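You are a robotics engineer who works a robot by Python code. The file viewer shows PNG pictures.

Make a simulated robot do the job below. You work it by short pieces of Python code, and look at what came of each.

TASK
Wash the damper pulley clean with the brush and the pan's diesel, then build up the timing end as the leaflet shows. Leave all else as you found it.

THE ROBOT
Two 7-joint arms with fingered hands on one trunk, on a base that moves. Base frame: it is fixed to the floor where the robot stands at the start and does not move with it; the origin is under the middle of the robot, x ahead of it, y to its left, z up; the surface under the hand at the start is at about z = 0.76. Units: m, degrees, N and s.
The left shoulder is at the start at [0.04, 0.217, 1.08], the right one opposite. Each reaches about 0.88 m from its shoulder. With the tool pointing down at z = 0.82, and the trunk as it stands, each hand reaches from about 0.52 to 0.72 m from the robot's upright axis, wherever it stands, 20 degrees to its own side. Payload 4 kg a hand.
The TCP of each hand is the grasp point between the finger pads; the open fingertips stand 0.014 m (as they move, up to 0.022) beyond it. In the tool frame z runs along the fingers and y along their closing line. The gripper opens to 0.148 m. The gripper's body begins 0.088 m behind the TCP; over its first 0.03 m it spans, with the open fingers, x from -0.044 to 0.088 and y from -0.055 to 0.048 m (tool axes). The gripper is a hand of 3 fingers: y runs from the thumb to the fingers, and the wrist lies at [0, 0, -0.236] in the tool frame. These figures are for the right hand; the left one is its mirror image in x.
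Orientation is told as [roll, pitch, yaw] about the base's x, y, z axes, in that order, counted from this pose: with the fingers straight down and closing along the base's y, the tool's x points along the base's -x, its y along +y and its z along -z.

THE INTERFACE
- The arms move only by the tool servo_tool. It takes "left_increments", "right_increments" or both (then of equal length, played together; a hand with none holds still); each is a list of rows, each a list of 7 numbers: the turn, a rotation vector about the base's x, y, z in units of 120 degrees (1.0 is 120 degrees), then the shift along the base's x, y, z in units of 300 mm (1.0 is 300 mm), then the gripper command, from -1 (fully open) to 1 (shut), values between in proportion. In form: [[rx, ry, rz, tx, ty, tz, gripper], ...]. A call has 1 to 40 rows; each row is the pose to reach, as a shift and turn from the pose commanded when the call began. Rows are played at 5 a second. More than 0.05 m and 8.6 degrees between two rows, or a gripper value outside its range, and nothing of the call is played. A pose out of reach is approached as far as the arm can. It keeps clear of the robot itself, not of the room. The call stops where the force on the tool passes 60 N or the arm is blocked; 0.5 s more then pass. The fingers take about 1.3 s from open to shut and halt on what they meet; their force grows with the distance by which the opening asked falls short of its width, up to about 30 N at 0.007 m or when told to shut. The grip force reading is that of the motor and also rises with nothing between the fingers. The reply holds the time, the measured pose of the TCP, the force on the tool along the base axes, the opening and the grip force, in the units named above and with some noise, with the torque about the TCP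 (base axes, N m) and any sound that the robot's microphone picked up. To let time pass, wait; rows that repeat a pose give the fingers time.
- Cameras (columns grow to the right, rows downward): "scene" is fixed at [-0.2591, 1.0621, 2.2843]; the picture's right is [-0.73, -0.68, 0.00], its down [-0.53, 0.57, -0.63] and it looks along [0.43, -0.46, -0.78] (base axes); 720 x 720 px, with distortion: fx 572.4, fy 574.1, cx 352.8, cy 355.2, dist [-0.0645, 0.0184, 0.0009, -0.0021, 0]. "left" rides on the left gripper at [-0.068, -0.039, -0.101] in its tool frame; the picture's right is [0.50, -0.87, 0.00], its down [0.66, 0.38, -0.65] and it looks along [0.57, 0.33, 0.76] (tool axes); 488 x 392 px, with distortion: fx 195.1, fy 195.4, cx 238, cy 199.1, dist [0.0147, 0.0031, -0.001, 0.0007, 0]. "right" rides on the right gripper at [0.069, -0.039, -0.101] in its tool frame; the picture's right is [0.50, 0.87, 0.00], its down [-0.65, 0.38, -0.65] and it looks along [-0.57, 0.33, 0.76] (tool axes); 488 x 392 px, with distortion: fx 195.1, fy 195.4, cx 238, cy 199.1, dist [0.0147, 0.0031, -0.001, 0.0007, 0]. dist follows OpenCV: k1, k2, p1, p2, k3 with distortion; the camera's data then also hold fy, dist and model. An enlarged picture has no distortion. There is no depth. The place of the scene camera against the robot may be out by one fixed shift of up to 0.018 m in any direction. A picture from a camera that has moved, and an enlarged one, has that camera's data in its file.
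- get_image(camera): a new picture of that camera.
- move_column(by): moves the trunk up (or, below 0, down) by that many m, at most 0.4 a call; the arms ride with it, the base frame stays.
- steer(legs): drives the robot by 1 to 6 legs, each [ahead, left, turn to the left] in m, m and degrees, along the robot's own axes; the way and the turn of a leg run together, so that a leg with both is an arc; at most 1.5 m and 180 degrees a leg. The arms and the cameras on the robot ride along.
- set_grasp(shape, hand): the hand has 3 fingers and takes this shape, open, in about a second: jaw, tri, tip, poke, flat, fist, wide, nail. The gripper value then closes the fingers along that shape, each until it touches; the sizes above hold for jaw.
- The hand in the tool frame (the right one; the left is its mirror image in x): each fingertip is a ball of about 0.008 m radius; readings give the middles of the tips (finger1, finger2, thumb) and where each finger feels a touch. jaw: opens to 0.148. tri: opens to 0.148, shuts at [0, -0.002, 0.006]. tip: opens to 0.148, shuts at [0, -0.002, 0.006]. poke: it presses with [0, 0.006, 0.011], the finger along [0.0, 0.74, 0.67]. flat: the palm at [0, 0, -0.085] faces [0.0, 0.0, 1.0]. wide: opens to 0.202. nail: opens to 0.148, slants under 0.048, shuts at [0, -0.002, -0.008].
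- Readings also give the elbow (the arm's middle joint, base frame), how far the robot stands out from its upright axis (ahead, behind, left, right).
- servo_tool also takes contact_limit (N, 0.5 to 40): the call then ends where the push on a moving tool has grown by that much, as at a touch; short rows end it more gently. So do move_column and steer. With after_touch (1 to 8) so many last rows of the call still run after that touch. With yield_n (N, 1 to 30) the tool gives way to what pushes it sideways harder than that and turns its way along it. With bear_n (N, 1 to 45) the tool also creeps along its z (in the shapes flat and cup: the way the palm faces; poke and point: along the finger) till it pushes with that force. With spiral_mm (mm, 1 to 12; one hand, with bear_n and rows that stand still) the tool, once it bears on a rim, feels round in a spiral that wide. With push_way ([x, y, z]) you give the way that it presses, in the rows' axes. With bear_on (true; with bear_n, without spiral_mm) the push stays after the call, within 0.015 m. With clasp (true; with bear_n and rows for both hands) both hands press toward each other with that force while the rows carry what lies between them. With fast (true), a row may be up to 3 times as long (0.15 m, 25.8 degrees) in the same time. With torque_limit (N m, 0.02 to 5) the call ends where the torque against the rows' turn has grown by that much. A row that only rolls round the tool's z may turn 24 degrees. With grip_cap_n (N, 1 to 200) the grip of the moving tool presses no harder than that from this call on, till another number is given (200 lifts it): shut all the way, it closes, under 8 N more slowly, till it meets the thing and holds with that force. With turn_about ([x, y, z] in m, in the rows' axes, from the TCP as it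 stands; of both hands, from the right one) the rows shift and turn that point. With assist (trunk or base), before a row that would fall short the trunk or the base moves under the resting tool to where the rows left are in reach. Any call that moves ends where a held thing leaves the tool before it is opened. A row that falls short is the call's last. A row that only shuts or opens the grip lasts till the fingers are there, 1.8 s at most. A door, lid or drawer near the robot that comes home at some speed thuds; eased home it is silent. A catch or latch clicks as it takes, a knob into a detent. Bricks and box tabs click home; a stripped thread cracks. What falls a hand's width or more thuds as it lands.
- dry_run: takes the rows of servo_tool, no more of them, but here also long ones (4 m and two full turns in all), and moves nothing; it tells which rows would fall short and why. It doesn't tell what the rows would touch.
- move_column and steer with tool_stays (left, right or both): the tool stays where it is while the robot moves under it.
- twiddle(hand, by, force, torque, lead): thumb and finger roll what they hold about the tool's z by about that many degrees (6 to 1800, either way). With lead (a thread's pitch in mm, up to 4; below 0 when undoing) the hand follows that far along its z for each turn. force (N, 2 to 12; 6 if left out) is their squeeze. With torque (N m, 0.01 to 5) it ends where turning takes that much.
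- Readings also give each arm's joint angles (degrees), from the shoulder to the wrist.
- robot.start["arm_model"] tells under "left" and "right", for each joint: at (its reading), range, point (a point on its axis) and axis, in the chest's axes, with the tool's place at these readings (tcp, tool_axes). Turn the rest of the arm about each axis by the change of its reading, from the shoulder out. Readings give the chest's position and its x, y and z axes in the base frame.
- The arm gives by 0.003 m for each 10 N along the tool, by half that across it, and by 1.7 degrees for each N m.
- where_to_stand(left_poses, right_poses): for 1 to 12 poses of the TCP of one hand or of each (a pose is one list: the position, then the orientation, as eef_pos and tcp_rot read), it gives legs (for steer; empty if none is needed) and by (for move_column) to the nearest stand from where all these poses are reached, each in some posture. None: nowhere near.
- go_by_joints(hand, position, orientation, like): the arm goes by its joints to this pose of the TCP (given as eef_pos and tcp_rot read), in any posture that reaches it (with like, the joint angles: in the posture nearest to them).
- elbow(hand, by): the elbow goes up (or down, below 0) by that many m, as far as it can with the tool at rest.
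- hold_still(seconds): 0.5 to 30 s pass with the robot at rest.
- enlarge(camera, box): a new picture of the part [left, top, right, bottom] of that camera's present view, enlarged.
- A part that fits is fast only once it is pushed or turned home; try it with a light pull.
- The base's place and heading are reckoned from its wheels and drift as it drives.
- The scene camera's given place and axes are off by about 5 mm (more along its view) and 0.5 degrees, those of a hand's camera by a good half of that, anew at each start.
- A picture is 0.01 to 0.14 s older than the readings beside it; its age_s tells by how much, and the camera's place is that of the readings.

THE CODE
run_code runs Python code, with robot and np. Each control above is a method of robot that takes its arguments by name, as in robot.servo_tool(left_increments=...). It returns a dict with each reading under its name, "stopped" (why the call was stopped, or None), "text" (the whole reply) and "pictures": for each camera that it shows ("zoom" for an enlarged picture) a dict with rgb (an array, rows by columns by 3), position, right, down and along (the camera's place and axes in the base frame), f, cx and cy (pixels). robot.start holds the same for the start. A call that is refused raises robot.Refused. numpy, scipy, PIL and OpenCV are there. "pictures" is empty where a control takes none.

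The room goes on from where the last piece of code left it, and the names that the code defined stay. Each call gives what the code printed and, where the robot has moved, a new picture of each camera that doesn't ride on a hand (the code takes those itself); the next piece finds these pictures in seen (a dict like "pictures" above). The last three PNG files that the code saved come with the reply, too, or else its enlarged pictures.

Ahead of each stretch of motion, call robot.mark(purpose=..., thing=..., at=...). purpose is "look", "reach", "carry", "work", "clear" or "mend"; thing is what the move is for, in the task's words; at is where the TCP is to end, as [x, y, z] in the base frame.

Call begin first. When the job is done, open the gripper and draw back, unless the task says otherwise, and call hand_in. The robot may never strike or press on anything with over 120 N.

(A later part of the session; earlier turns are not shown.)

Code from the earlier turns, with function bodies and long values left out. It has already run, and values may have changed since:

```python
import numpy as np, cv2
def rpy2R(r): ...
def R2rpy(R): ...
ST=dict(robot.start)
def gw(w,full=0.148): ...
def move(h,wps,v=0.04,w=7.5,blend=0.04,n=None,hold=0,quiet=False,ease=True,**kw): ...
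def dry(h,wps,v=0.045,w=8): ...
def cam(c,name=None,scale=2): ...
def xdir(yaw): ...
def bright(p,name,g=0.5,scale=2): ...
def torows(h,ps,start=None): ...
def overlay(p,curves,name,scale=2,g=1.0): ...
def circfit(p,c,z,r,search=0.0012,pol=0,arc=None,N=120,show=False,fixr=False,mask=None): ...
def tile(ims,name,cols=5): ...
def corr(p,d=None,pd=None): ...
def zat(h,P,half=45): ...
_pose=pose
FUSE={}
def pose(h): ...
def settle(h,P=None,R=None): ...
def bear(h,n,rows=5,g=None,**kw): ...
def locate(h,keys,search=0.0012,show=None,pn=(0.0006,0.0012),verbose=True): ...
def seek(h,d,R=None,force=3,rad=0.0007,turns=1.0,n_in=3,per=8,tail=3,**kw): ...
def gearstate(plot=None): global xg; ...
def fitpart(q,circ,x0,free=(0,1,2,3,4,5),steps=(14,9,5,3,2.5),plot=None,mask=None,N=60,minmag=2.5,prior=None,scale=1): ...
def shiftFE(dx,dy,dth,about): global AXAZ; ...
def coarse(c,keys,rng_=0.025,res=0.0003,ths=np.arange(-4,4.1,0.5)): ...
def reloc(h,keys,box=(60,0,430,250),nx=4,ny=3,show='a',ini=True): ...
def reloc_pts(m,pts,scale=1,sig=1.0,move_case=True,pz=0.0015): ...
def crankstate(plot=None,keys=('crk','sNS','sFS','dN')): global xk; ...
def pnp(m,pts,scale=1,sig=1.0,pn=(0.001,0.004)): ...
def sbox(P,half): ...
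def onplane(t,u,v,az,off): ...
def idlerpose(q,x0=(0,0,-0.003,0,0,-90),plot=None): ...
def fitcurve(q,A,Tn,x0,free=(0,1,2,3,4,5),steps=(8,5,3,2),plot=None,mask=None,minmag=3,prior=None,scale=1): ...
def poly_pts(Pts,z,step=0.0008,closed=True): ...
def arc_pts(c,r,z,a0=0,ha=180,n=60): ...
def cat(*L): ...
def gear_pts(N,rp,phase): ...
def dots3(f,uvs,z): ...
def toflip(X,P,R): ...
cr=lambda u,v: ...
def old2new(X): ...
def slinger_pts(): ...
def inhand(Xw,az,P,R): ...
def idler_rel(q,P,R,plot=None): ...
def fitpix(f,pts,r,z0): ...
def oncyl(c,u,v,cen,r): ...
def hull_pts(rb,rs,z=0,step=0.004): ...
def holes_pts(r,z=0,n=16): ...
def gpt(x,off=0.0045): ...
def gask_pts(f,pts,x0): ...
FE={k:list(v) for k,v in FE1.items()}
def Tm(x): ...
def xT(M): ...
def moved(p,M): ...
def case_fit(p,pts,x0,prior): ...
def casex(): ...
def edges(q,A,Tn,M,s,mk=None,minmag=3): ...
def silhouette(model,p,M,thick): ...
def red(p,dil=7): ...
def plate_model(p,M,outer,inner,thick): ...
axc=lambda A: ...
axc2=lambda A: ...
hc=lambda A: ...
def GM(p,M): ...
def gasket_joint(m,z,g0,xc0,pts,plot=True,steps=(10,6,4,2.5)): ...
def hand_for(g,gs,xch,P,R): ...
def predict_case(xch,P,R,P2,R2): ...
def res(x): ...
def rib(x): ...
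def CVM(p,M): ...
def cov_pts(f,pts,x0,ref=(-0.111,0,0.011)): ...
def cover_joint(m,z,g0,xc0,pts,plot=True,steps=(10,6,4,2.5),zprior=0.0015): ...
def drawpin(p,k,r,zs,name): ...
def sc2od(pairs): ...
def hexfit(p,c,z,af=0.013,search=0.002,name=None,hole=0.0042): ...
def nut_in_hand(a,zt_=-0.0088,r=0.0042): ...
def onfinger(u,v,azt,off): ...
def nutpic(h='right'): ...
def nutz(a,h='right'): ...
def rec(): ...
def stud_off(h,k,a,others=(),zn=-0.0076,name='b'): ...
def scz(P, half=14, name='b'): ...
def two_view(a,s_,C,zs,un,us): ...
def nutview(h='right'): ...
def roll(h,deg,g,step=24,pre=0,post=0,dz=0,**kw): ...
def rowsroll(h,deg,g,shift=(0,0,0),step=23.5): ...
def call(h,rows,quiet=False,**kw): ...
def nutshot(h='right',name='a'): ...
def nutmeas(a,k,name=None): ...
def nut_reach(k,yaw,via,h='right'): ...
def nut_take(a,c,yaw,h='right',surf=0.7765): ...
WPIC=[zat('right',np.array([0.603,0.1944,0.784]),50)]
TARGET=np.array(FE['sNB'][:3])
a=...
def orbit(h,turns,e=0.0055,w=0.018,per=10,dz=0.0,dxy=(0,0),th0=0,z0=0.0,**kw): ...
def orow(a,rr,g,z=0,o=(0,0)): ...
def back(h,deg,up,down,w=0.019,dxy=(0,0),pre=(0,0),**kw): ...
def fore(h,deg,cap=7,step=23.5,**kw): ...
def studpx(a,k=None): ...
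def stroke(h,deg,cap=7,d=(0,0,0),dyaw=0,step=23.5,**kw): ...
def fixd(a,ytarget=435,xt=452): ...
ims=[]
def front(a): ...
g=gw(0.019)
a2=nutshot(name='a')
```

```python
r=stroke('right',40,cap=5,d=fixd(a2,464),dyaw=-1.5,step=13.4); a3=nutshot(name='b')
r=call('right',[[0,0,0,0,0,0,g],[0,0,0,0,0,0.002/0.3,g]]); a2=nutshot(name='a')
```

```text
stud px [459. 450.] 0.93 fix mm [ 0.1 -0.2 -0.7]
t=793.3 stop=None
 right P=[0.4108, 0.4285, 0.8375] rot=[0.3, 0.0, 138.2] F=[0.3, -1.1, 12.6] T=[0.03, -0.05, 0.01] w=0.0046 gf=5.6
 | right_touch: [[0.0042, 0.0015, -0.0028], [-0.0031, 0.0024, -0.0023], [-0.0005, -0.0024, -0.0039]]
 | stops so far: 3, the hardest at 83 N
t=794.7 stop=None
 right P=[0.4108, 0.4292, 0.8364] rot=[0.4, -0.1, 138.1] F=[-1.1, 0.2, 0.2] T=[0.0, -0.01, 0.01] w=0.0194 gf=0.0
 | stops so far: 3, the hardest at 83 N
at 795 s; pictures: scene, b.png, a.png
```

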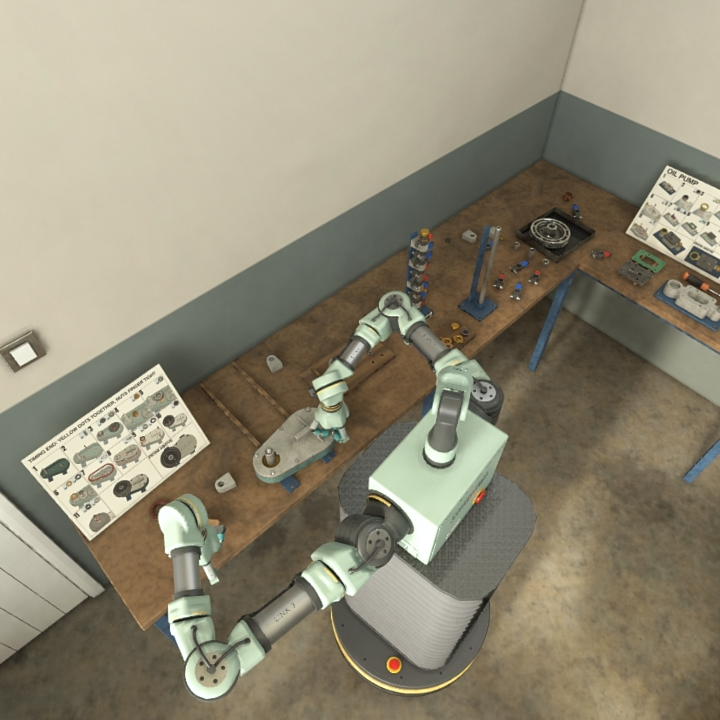

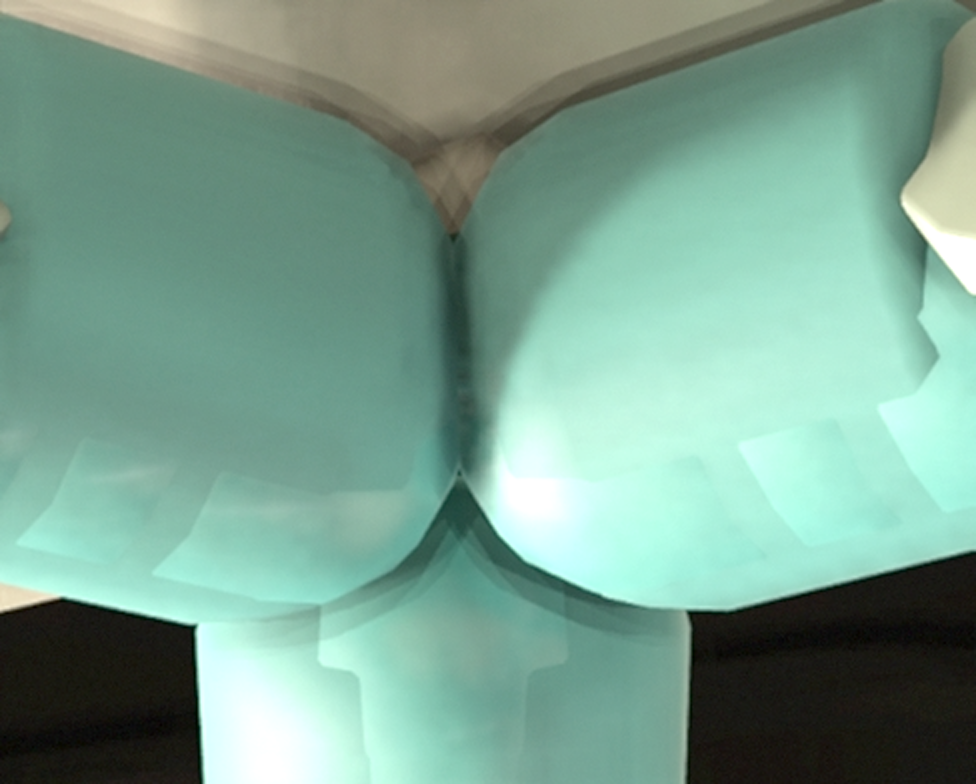

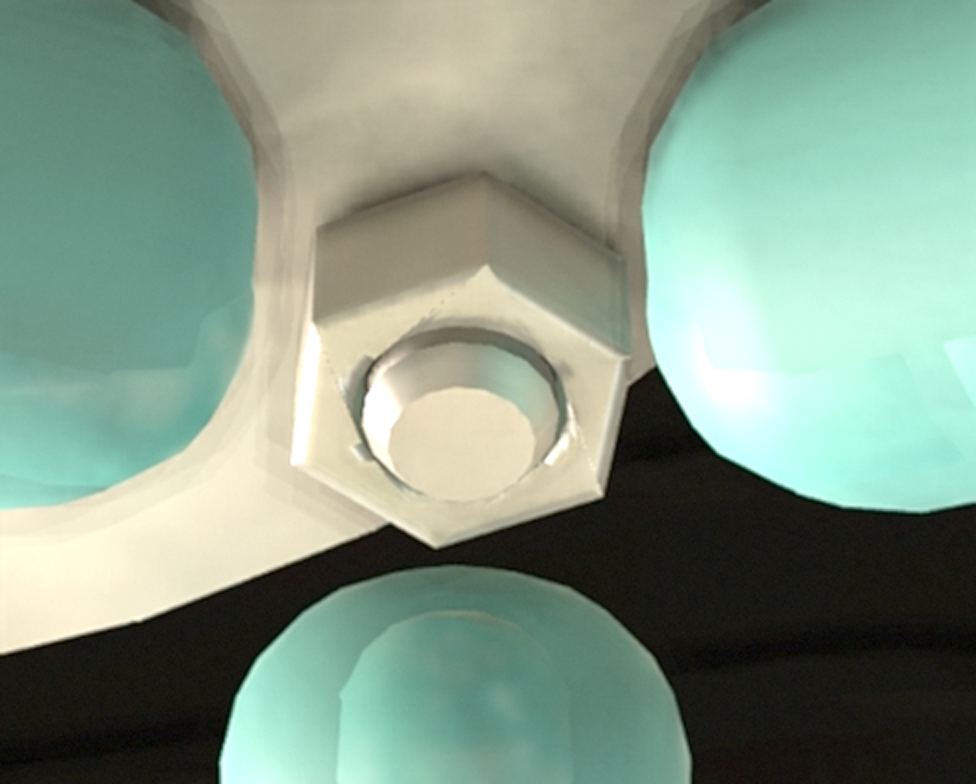

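```python
r=stroke('right',22,cap=7,d=fixd(a2,464),dyaw=22,step=7.4); a3=nutshot(name='b')
r=call('right',[[0,0,0,0,0,0,g],[0,0,0,0,0,0.003/0.3,g]]); a2=nutshot(name='a')
```

```text
stud px [460. 445.] 0.9 fix mm [-0.1 -0.3 -1. ]
t=796.7 stop=None
 right P=[0.4122, 0.429, 0.8384] rot=[-0.4, 0.0, 138.1] F=[-0.4, -2.5, 11.7] T=[-0.02, -0.04, 0.0] w=0.0039 gf=3.6
 | stops so far: 3, the hardest at 83 N
t=798.3 stop=None
 right P=[0.4123, 0.4293, 0.8382] rot=[-0.3, 0.0, 137.9] F=[-0.2, 0.2, -0.4] T=[0.02, 0.0, -0.01] w=0.0188 gf=0.1
 | stops so far: 3, the hardest at 83 N
at 798 s; pictures: scene, b.png, a.png
```

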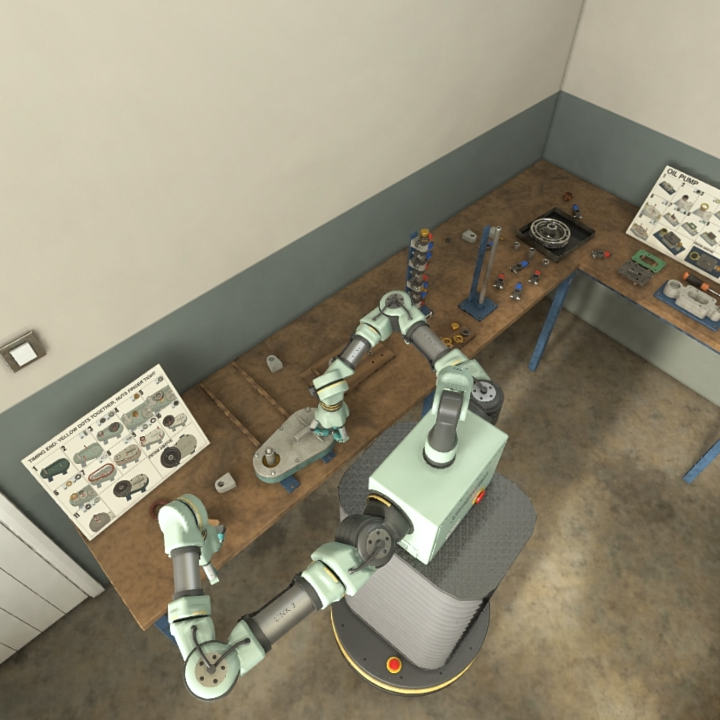

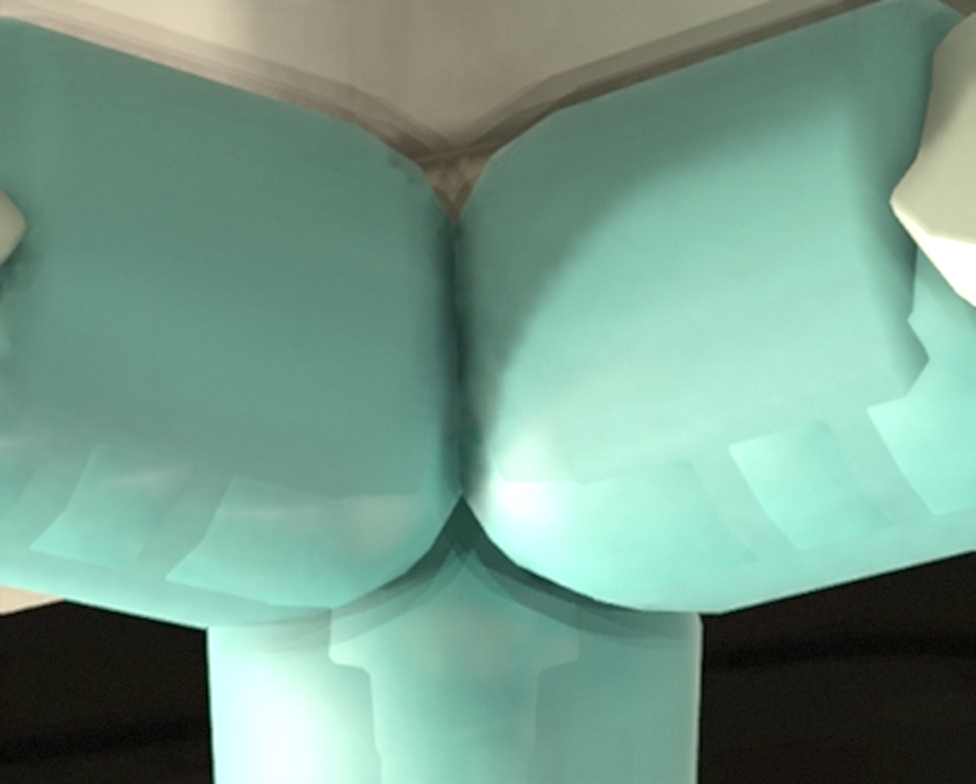

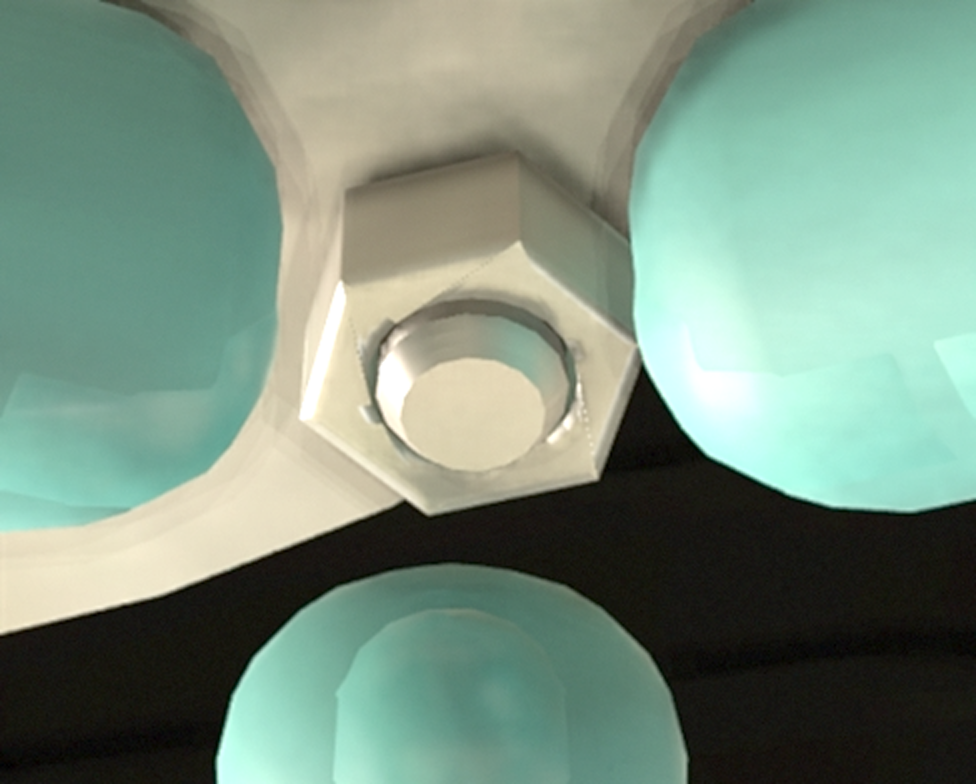

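```python
c=corr(a); o=np.array(c['position']); s1,r1,q1=circfit(c,[0.4127,0.4275],0.8436,0.00292,0.0005); print(s1,r1,q1)
k=0.003/r1
for hgt in (0.009,0.0095,0.010):
    h1,rh,qh=circfit(c,s1,0.8436-hgt/k,0.005,0.0008,arc=(11,110)); print(hgt,'hole centre off',((h1-s1)[:2]*1e3*k).round(2),'r',round(rh*k,5),qh)
overlay(c,[[h1+rh*xdir(t) for t in range(0,360,6)]],'a')
```

```text
[0.41265128 0.42751377 0.8436    ] 0.002923402359792307 0.83
0.009 hole centre off [-0.22  0.1 ] r 0.00502 1.0
0.0095 hole centre off [-0.54  0.04] r 0.00504 1.0
0.01 hole centre off [-0.84 -0.01] r 0.00505 1.0
at 798 s; pictures: a.png
```

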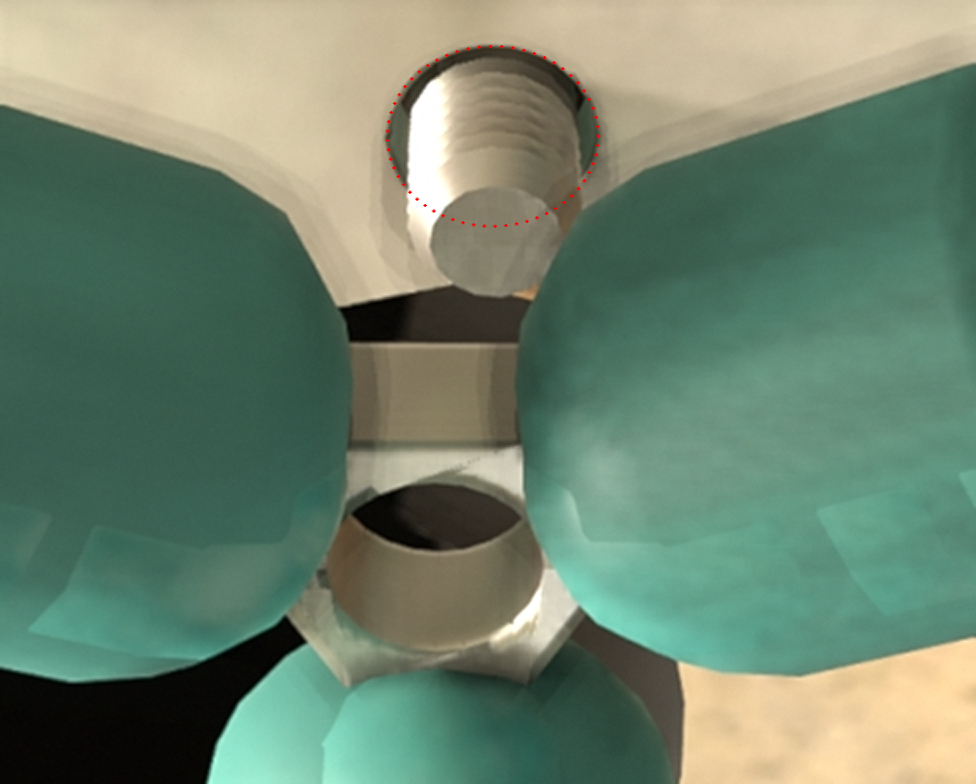

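```python
P,R=pose('right')
a,c,az=nut_reach('n2',91,[(P+[0,-0.002,0.03],136),([0.50,0.27,0.87],115)])
q=cam('right'); bright(q,'r',0.9); print(ST['right_elbow'])
```

```text
t=801.1 stop=None
 right P=[0.5801, 0.1314, 0.7926] rot=[0.0, 0.1, 91.4] F=[-0.2, -0.4, -0.3] T=[0.03, -0.03, 0.03] w=0.0218 gf=0.1
 | stops so far: 3, the hardest at 83 N
[0.5838 0.1355 0.782 ] 1.1 [0.5805 0.1318 0.7923]
[0.3215, 0.0425, 1.1161]
at 801 s; pictures: scene, hx.png, r.png
```

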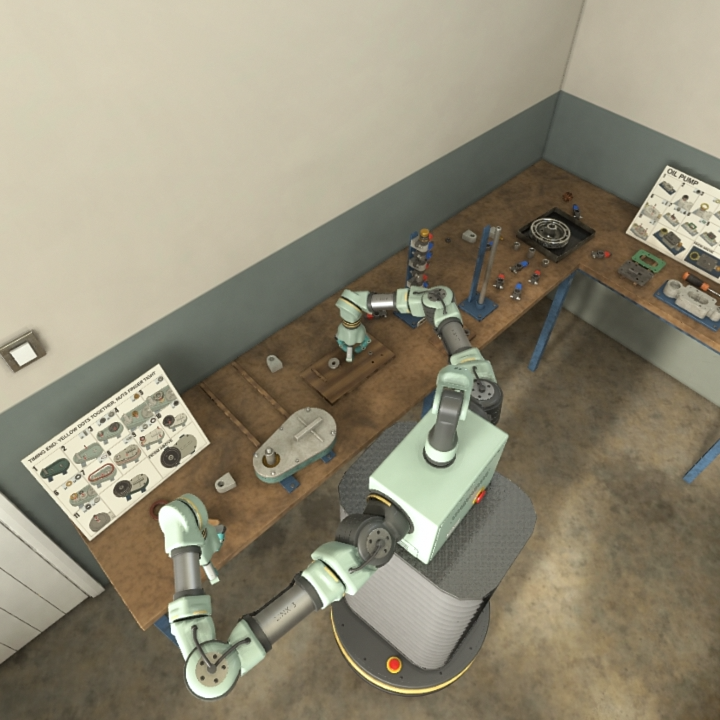

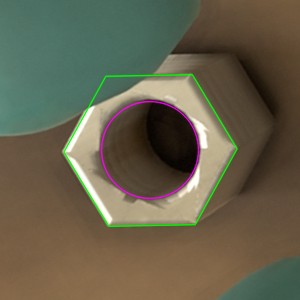

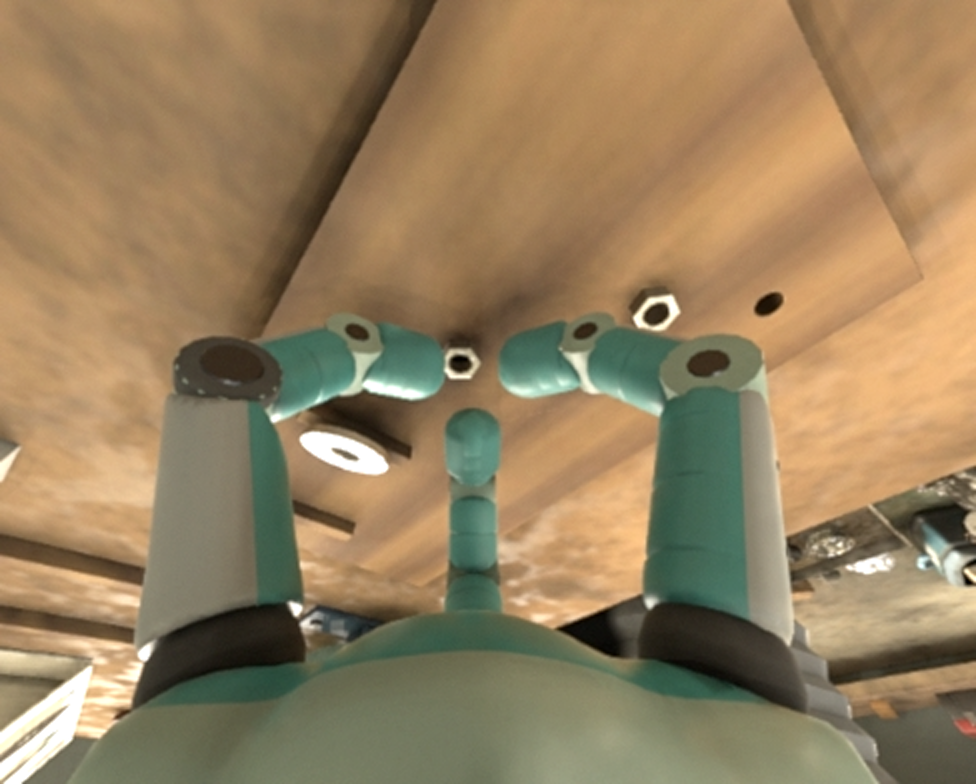

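```python
WPIC.append(zat('right',np.array([0.603,0.1944,0.784]),40))
def nut_take(a,c,yaw,h='right',surf=0.7765):
    settle(h,*a['tcp'])
    r=move(h,[([c[0],c[1],surf+0.010],[0,0,yaw],gw(0.021)),([c[0],c[1],surf+0.0005],[0,0,yaw],gw(0.021))],v=0.010,blend=0.004,contact_limit=4,quiet=True)
    r=bear(h,4.5,4)
    if r[h+'_ft_force'][2]<2: r=bear(h,4.5,3)
    r=bear(h,3,3,g=1.0,grip_cap_n=2.5); r=bear(h,13,3)
    robot.mark(purpose='carry',thing='small nut',at=[float(x) for x in TARGET])
    r=call(h,[[0,0,0,0,0,z/0.3,1.0] for z in (0.004,0.010,0.018)])
    a=nutpic(h); print('   edges',[(float(x),y) for x,y in nutz(a,h) if y>20]); bright(a,'b',0.8,1); return r
TARGET=np.array(FE['sFS'][:3])
r=nut_take(a,c,91)
```

```text
t=803.7 stop=None
 right P=[0.5839, 0.1357, 0.7758] rot=[-0.3, -0.1, 91.0] F=[-1.0, -1.1, 6.4] T=[-0.03, 0.01, 0.02] w=0.0219 gf=0.0
 | right_mean force: [-0.35, -0.36, 2.59]
 | right_touch: [[0.0152, 0.0096, -0.0004], [-0.0158, 0.0101, -0.0006], [0.0001, -0.0183, -0.0013]]
 | stops so far: 3, the hardest at 83 N
t=804.8 stop=None
 right P=[0.5839, 0.1359, 0.7757] rot=[-0.3, -0.2, 90.9] F=[0.6, 0.3, 2.6] T=[-0.01, -0.02, -0.01] w=0.0115 gf=2.3
 | right_mean force: [-0.23, -0.08, 4.22]
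 | right_touch: [[0.0071, 0.0039, -0.0061], [-0.0067, 0.0036, -0.0063], [-0.0002, -0.0083, -0.0039]]
 | stops so far: 3, the hardest at 83 N
t=805.6 stop=None
 right P=[0.5838, 0.1364, 0.7744] rot=[-0.5, 0.0, 90.7] F=[-0.3, 0.1, 11.5] T=[-0.03, -0.02, -0.04] w=0.0126 gf=2.9
 | right_mean force: [-0.28, 0.19, 7.16]
 | right_touch: [[0.0103, 0.006, -0.0043], [-0.0085, 0.0049, -0.0041], [-0.0001, -0.0106, -0.0038]]
 | stops so far: 3, the hardest at 83 N
t=806.7 stop=None
 right P=[0.5828, 0.1361, 0.7864] rot=[-0.3, -0.1, 90.9] F=[0.3, -0.2, 0.9] T=[-0.01, -0.03, -0.01] w=0.0111 gf=2.3
 | right_touch: [[0.006, 0.0036, -0.0077], [-0.0057, 0.0033, -0.008], [0.0001, -0.0058, -0.0075]]
 | stops so far: 3, the hardest at 83 N
   edges [(-0.3, 40), (-7.4, 34), (-9.5, 66), (-13.5, 26)]
at 807 s; pictures: scene, b.png
```

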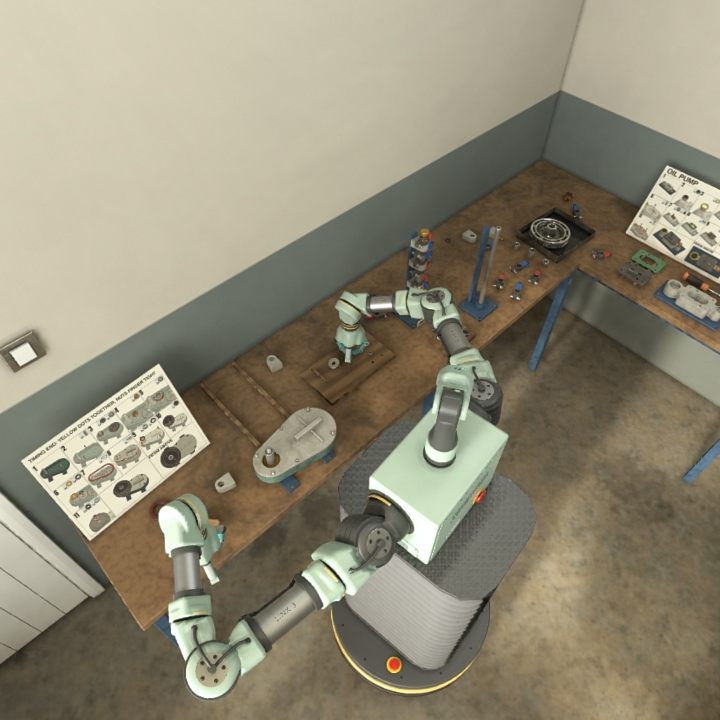

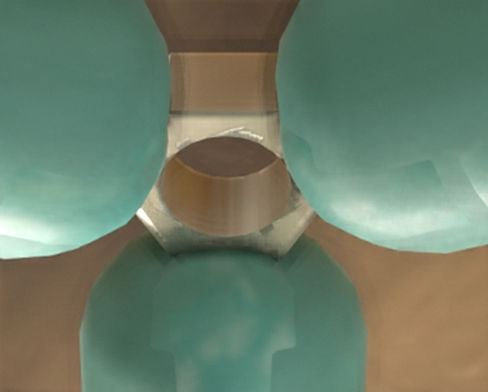

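```python
S=np.array(FE['sFS'][:3]); P,R=pose('right'); yaw=127
wp=[(P+[-0.002,0.01,0.04],[0,0,93],1.0),([0.565,0.42,0.895],[0,0,112],1.0),([S[0]+0.006,S[1]+0.002,0.912],[0,0,yaw-2],1.0),([S[0]+0.001,S[1],0.875],[0,0,yaw],1.0),([S[0]+0.001,S[1],0.857],[0,0,yaw],1.0)]
rr=dry('right',wp)
if 'every row' in rr['text']:
    r=move('right',wp,v=0.035,w=8.3,blend=0.03); print(r['right_joint angles'])
    a=zat('right',S+[0,0,0.008],30); s_,r_,C=stud_off('right','sFS',a,zn=-0.0075,name='a'); zs=scz(S+[0,0,0.008])
    q=cam('right'); bright(q,'r',0.9)
```

```text
dry: every row is in reach
right fingertips at the last pose, as now bent (base frame): [[0.537, 0.608, 0.866], [0.523, 0.626, 0.865], [0.545, 0.629, 0.865]]
t=811.6 stop=None
 right P=[0.5357, 0.6212, 0.8548] rot=[0.0, 0.0, 126.8] F=[-0.3, -0.5, 0.6] T=[0.04, -0.01, 0.04] w=0.0110 gf=2.7
 | right_touch: [[0.006, 0.0019, -0.0067], [-0.0053, 0.0033, -0.0074], [0.0008, -0.0072, -0.0074]]
 | stops so far: 3, the hardest at 83 N
[89.6, -9.7, -101.3, 62.5, -114.1, 95.5, 5.0]
nut in hand [ 0.44 -0.76 -7.5 ] 0.52 stud [0.5342 0.6217 0.8436] r 0.00293 0.68 offset mm [ -1.08   0.65 -19.94]
at 812 s; pictures: scene, a.png, b.png, r.png
```

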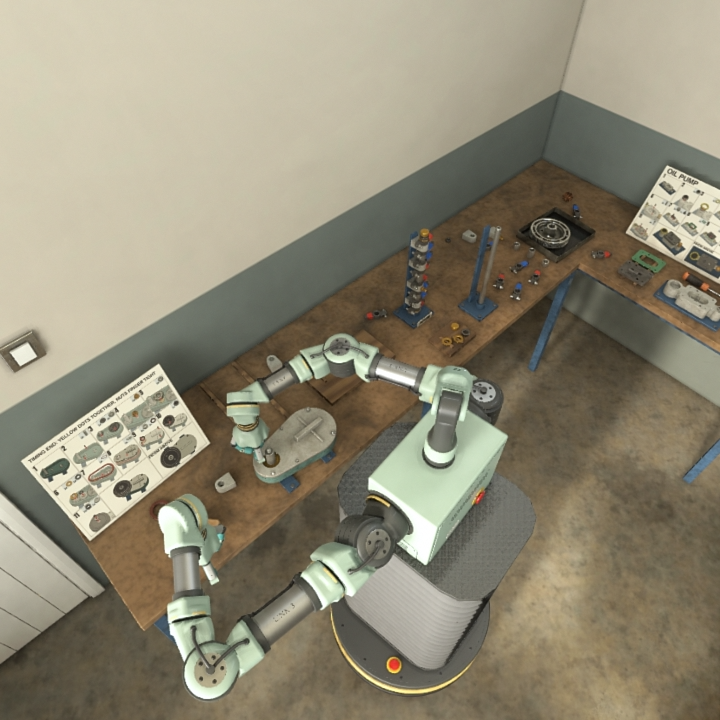

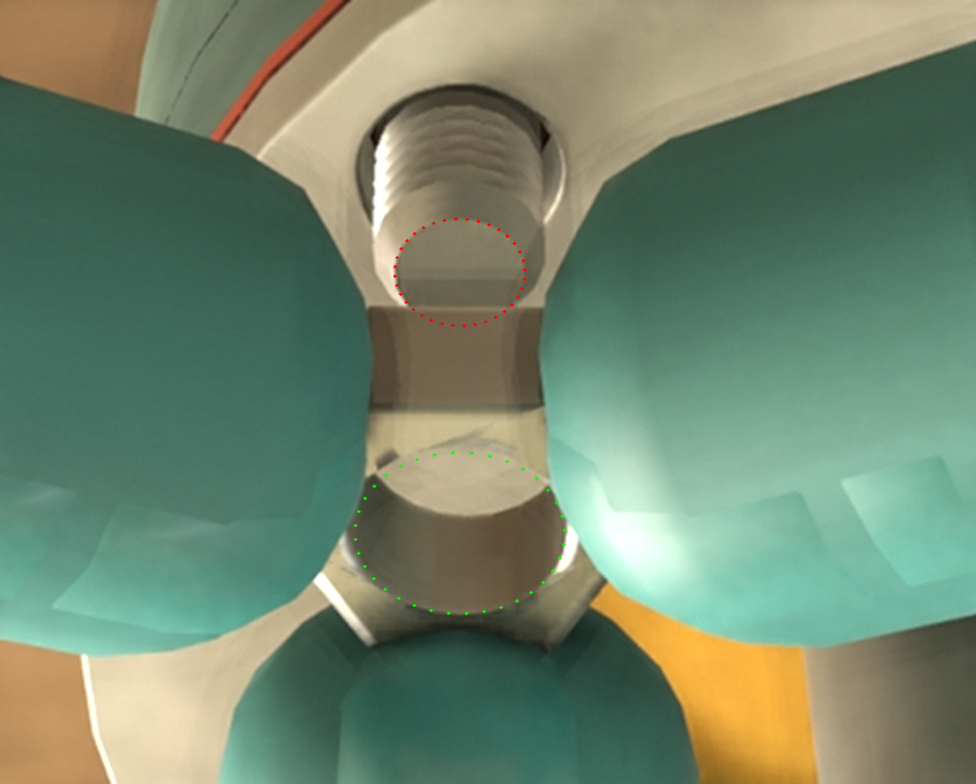

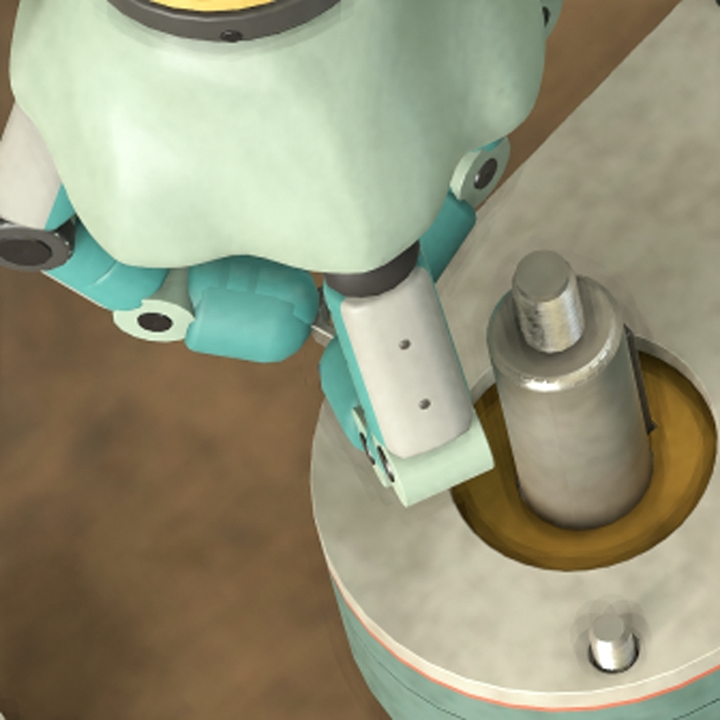

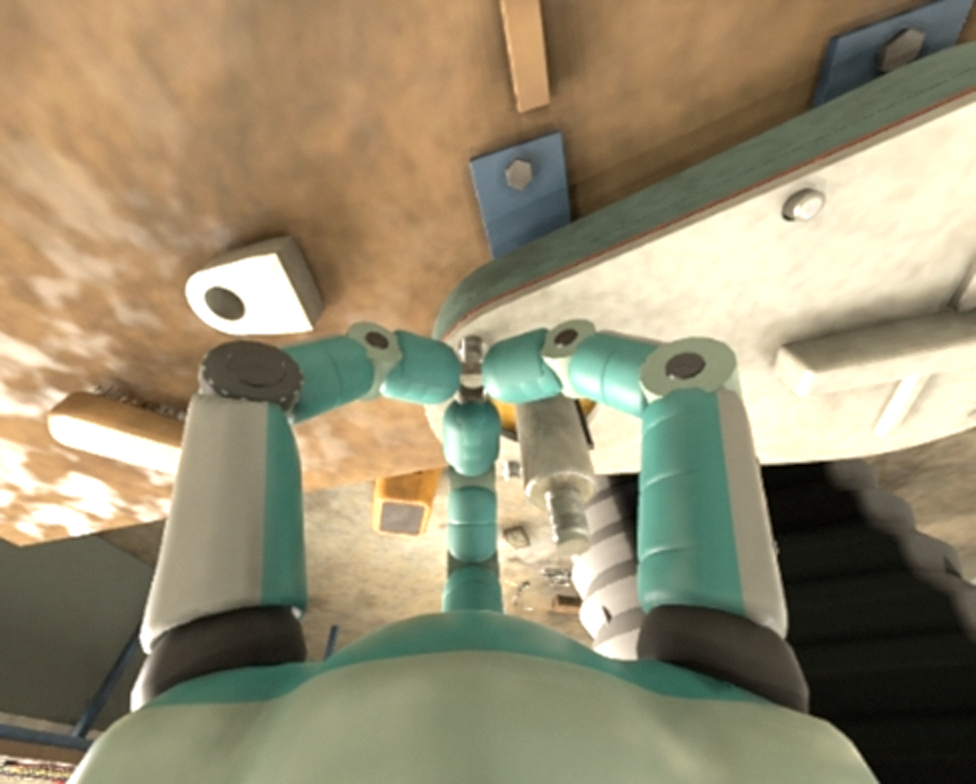

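```python
def offk(a,s_,C,k):
    o=np.array(corr(a)['position']); return o+(s_-o)*(1+k)-C
d=offk(a,s_,C,0.014); print(d)
P,R=a['tcp']; settle('right',P,R)
r=move('right',[(P+[d[0],d[1],d[2]+0.007+0.003],rpy2R([0,0,131]),1.0)],v=0.008)
a2=nutshot(name='a'); print(a2['tcp'][0]-P)
def holefit(a,k,near):
    c=corr(a); y=R2rpy(a['tcp'][1])[2]; h1,rh,qh=circfit(c,near,0.8345-0.0015,0.005,0.002,arc=(y-150,60),fixr=True); nh,qn=nut_in_hand(a,-0.0075); C=a['tcp'][0]+a['tcp'][1]@nh
    print('hole - nut',((h1-C)*1e3).round(2),qh,qn); overlay(c,[[h1+rh*xdir(t) for t in range(0,360,6)],[C+0.0042*xdir(t) for t in range(0,360,10)]],'b'); return h1-C
holefit(a,'sFS',s_-[0.001,-0.0005,0]); holefit(a2,'sFS',s_-[0.001,-0.0005,0])
```

```text
[-0.00213944  0.00112603 -0.02159122]
t=812.8 stop=None
 right P=[0.5347, 0.6212, 0.8449] rot=[0.2, 0.1, 131.0] F=[-0.2, -0.3, 0.2] T=[0.02, -0.01, -0.01] w=0.0110 gf=2.4
 | right_touch: [[0.0059, 0.0034, -0.0072], [-0.0052, 0.0027, -0.0067], [-0.0007, -0.0071, -0.0063]]
 | stops so far: 3, the hardest at 83 N
[-0.0007595   0.000352   -0.01186334]
hole - nut [ -2.63   1.37 -30.55] 0.9 0.52
hole - nut [ -0.95   0.5  -18.68] 0.85 0.63
at 813 s; pictures: scene, a.png, b.png
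```

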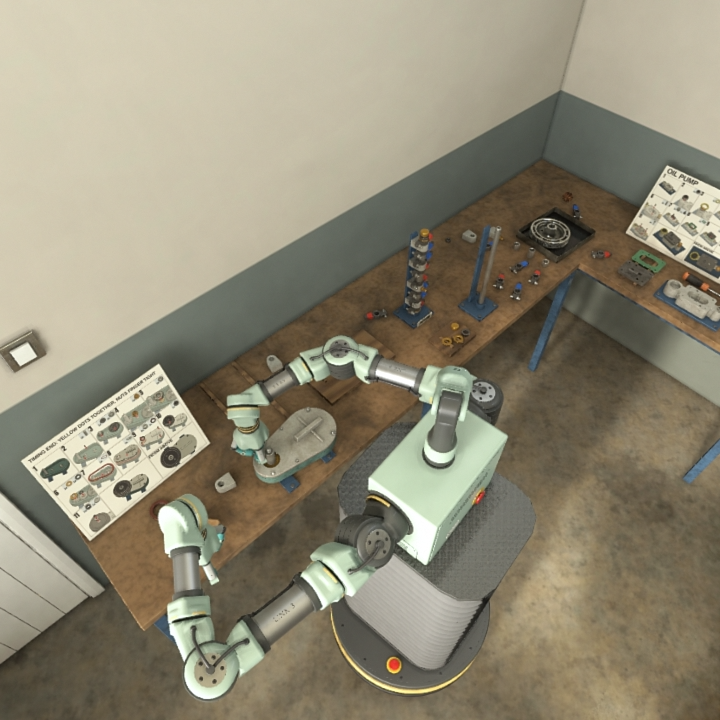

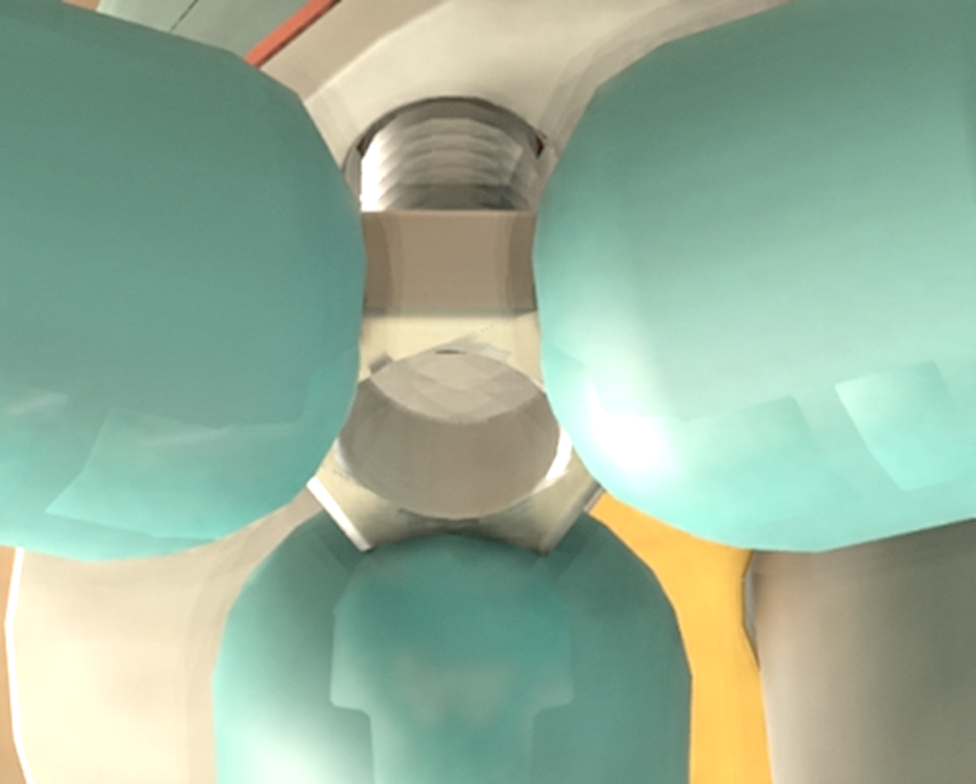

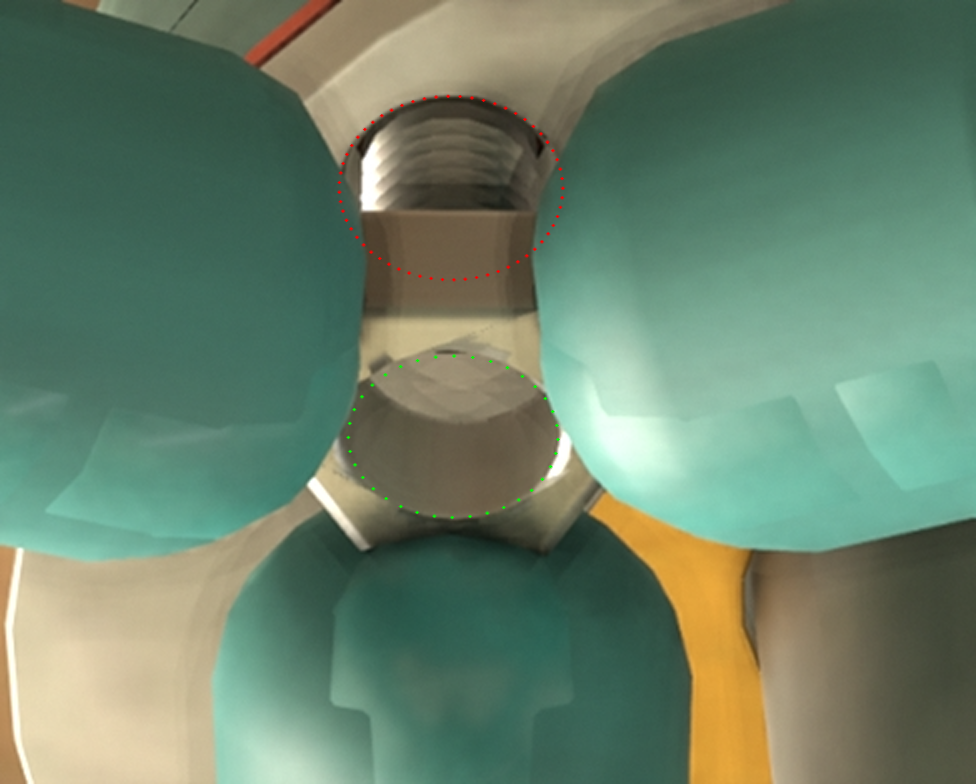

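```python
r=call('right',[[0,0,0,-0.0005/0.3,0.0002/0.3,0,1.0]]*6,bear_n=3)
a2=nutshot(name='a'); ims=[np.asarray(a2['rgb'])]
if a2['tcp'][0][2]<0.8415:
    robot.mark(purpose='work',thing='small nut',at=[0.533,0.622,0.836])
    r=call('right',rowsroll('right',-42,1.0,step=10.5),bear_n=3,grip_cap_n=4)
    a2=nutshot(name='a'); ims.append(np.asarray(a2['rgb'])); tile(ims,'b',2); zs=scz(S+[-0.015,-0.005,0.018],name='c')
```

```text
t=814.6 stop=None
 right P=[0.5332, 0.6234, 0.8393] rot=[0.2, 0.1, 131.0] F=[-0.3, -0.9, 3.8] T=[-0.03, 0.04, -0.02] w=0.0107 gf=2.5
 | right_mean force: [-0.46, 0.18, 0.89]
 | right_touch: [[0.006, 0.0032, -0.0042], [-0.006, 0.0031, -0.0061], [0.0, -0.0055, -0.0062]]
 | stops so far: 3, the hardest at 83 N
t=816.0 stop=None
 right P=[0.5329, 0.6235, 0.8391] rot=[0.2, 0.2, 89.1] F=[-0.5, 0.1, 2.9] T=[0.0, -0.04, 0.0] w=0.0110 gf=3.9
 | right_touch: [[0.0067, 0.004, -0.0058], [-0.0063, 0.0021, -0.005], [0.001, -0.0074, -0.0048]]
 | stops so far: 3, the hardest at 83 N
at 816 s; pictures: scene, a.png, b.png, c.png
```

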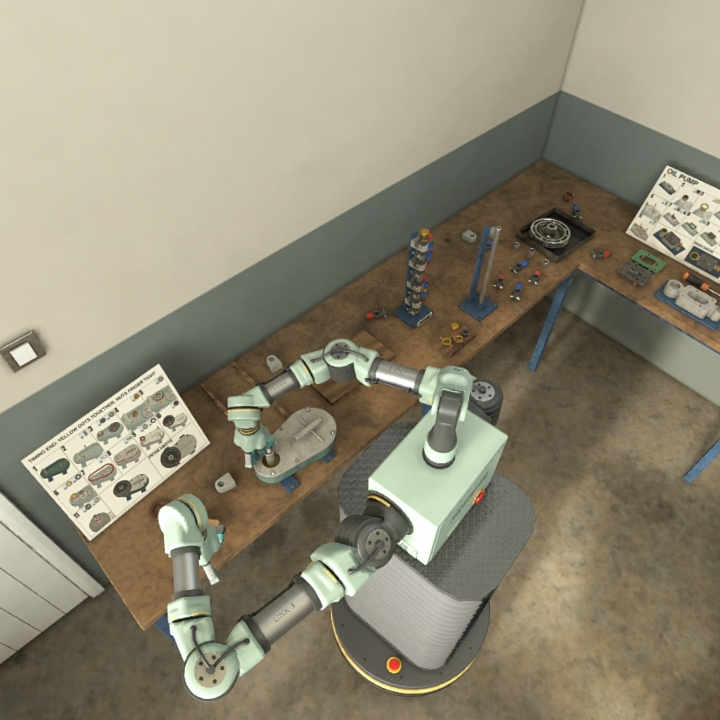

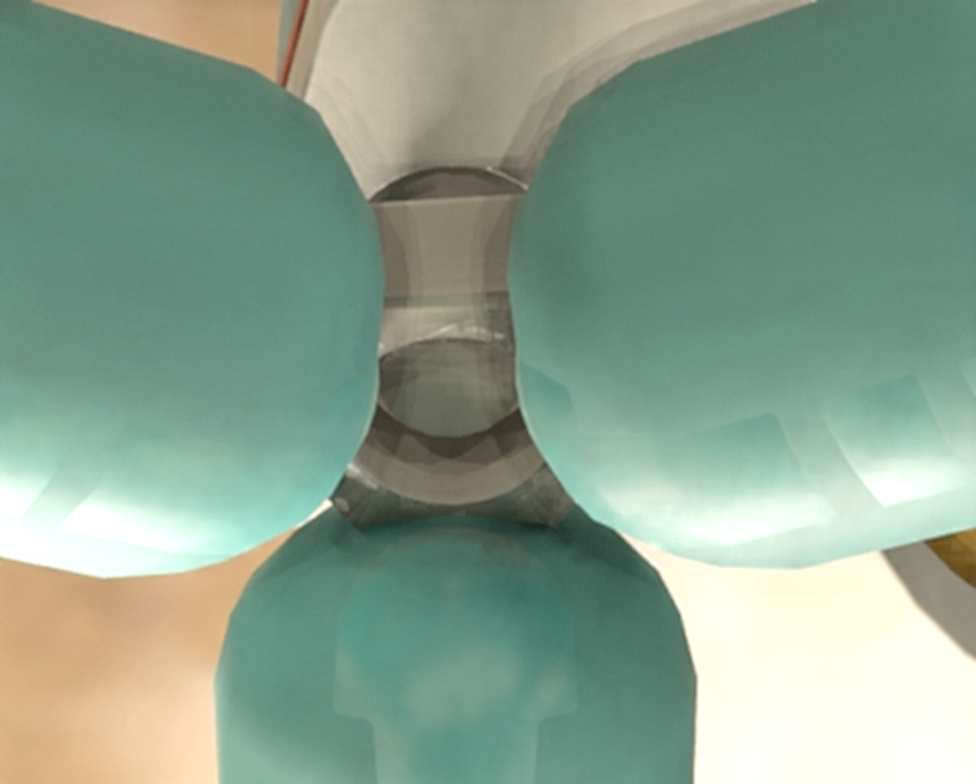

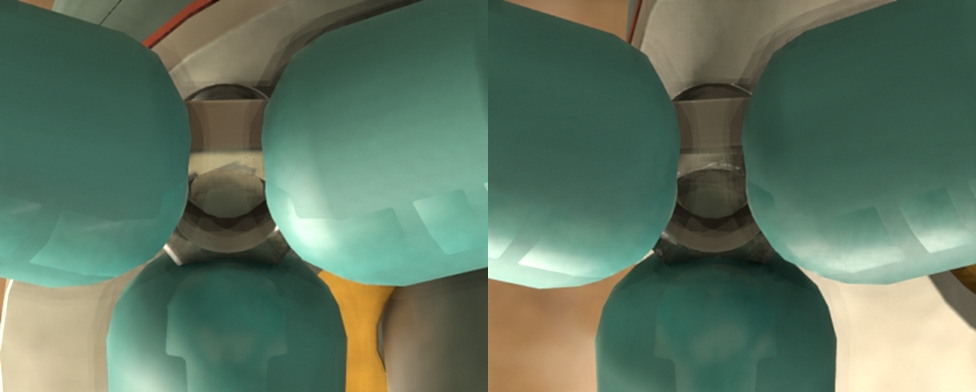

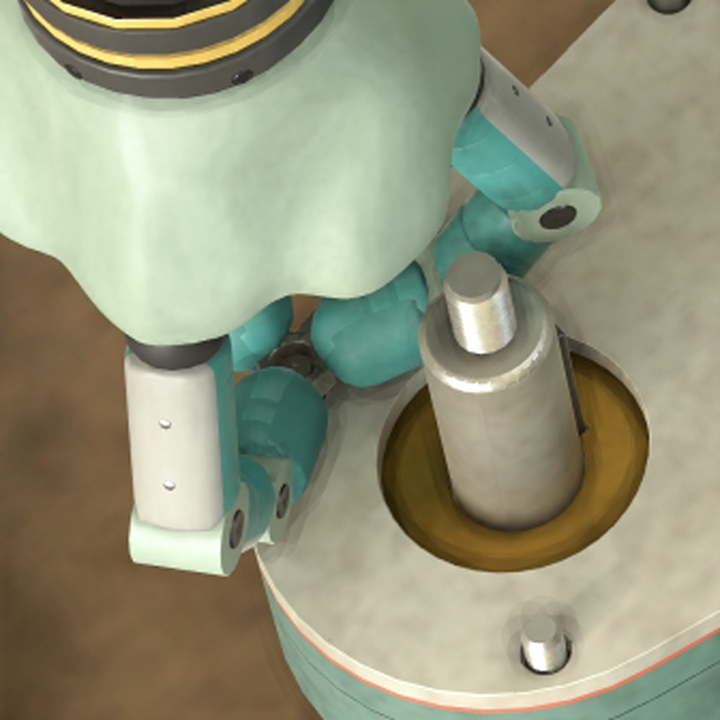

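```python
def cycles(h,n,ylo,yhi,w=0.018,push=0.0,d=(0,0,0),dz=0.0,cap=7,**kw):
    """starts shut at ylo, ends shut at ylo"""
    P,R=_pose(h); FUSE.pop(h,None); g=gw(w); y0=R2rpy(R)[2]; y0+=360*round((ylo-y0)/360); ps=[]; Pc=P.copy(); Rc=R; m=int(np.ceil((yhi-ylo)/23.5))
    for i in range(n):
        ps.append((Pc.copy(),Rc,g))
        if i==0 or push or dz:
            Pc=P+np.array(d)+[0,0,dz*i/max(1,n-1)]; Rc=rpy2R([0,0,y0 if i==0 else ylo]); ps.append((Pc.copy(),Rc,g))
        ya=y0 if i==0 else ylo
        for k in range(1,m+1): ps.append((Pc.copy(),rpy2R([0,0,ya+(yhi-ya)*k/m]),g))
        ps.append((Pc.copy(),rpy2R([0,0,yhi]),1.0))
        if push: Pc=Pc-[0,0,push]; ps.append((Pc.copy(),rpy2R([0,0,yhi]),1.0))
        for k in range(1,m+1): ps.append((Pc.copy(),rpy2R([0,0,yhi+(ylo-yhi)*k/m]),1.0))
        Rc=ps[-1][1]
    return call(h,torows(h,ps),grip_cap_n=cap,**kw)
def ratio(a):
    """how far the stud's top lies under the nut's top, from the near and far rim of the hole"""
    c=corr(a); P,R=a['tcp']; u,q=studpx(a); return u
r=cycles('right',2,86,138,push=0.001,d=(0,0,0.0))
a2=nutshot(name='a'); zs=scz(S+[-0.015,-0.005,0.018],name='c')
```

```text
t=823.3 stop=None
 right P=[0.5333, 0.622, 0.8371] rot=[-0.1, 0.2, 86.1] F=[0.3, 1.3, 0.4] T=[0.0, -0.02, 0.03] w=0.0106 gf=6.9
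 | right_touch: [[0.005, 0.0051, -0.0058], [-0.0072, 0.0015, -0.006], [0.0012, -0.0066, -0.006]]
 | stops so far: 3, the hardest at 83 N
at 823 s; pictures: scene, a.png, c.png
```

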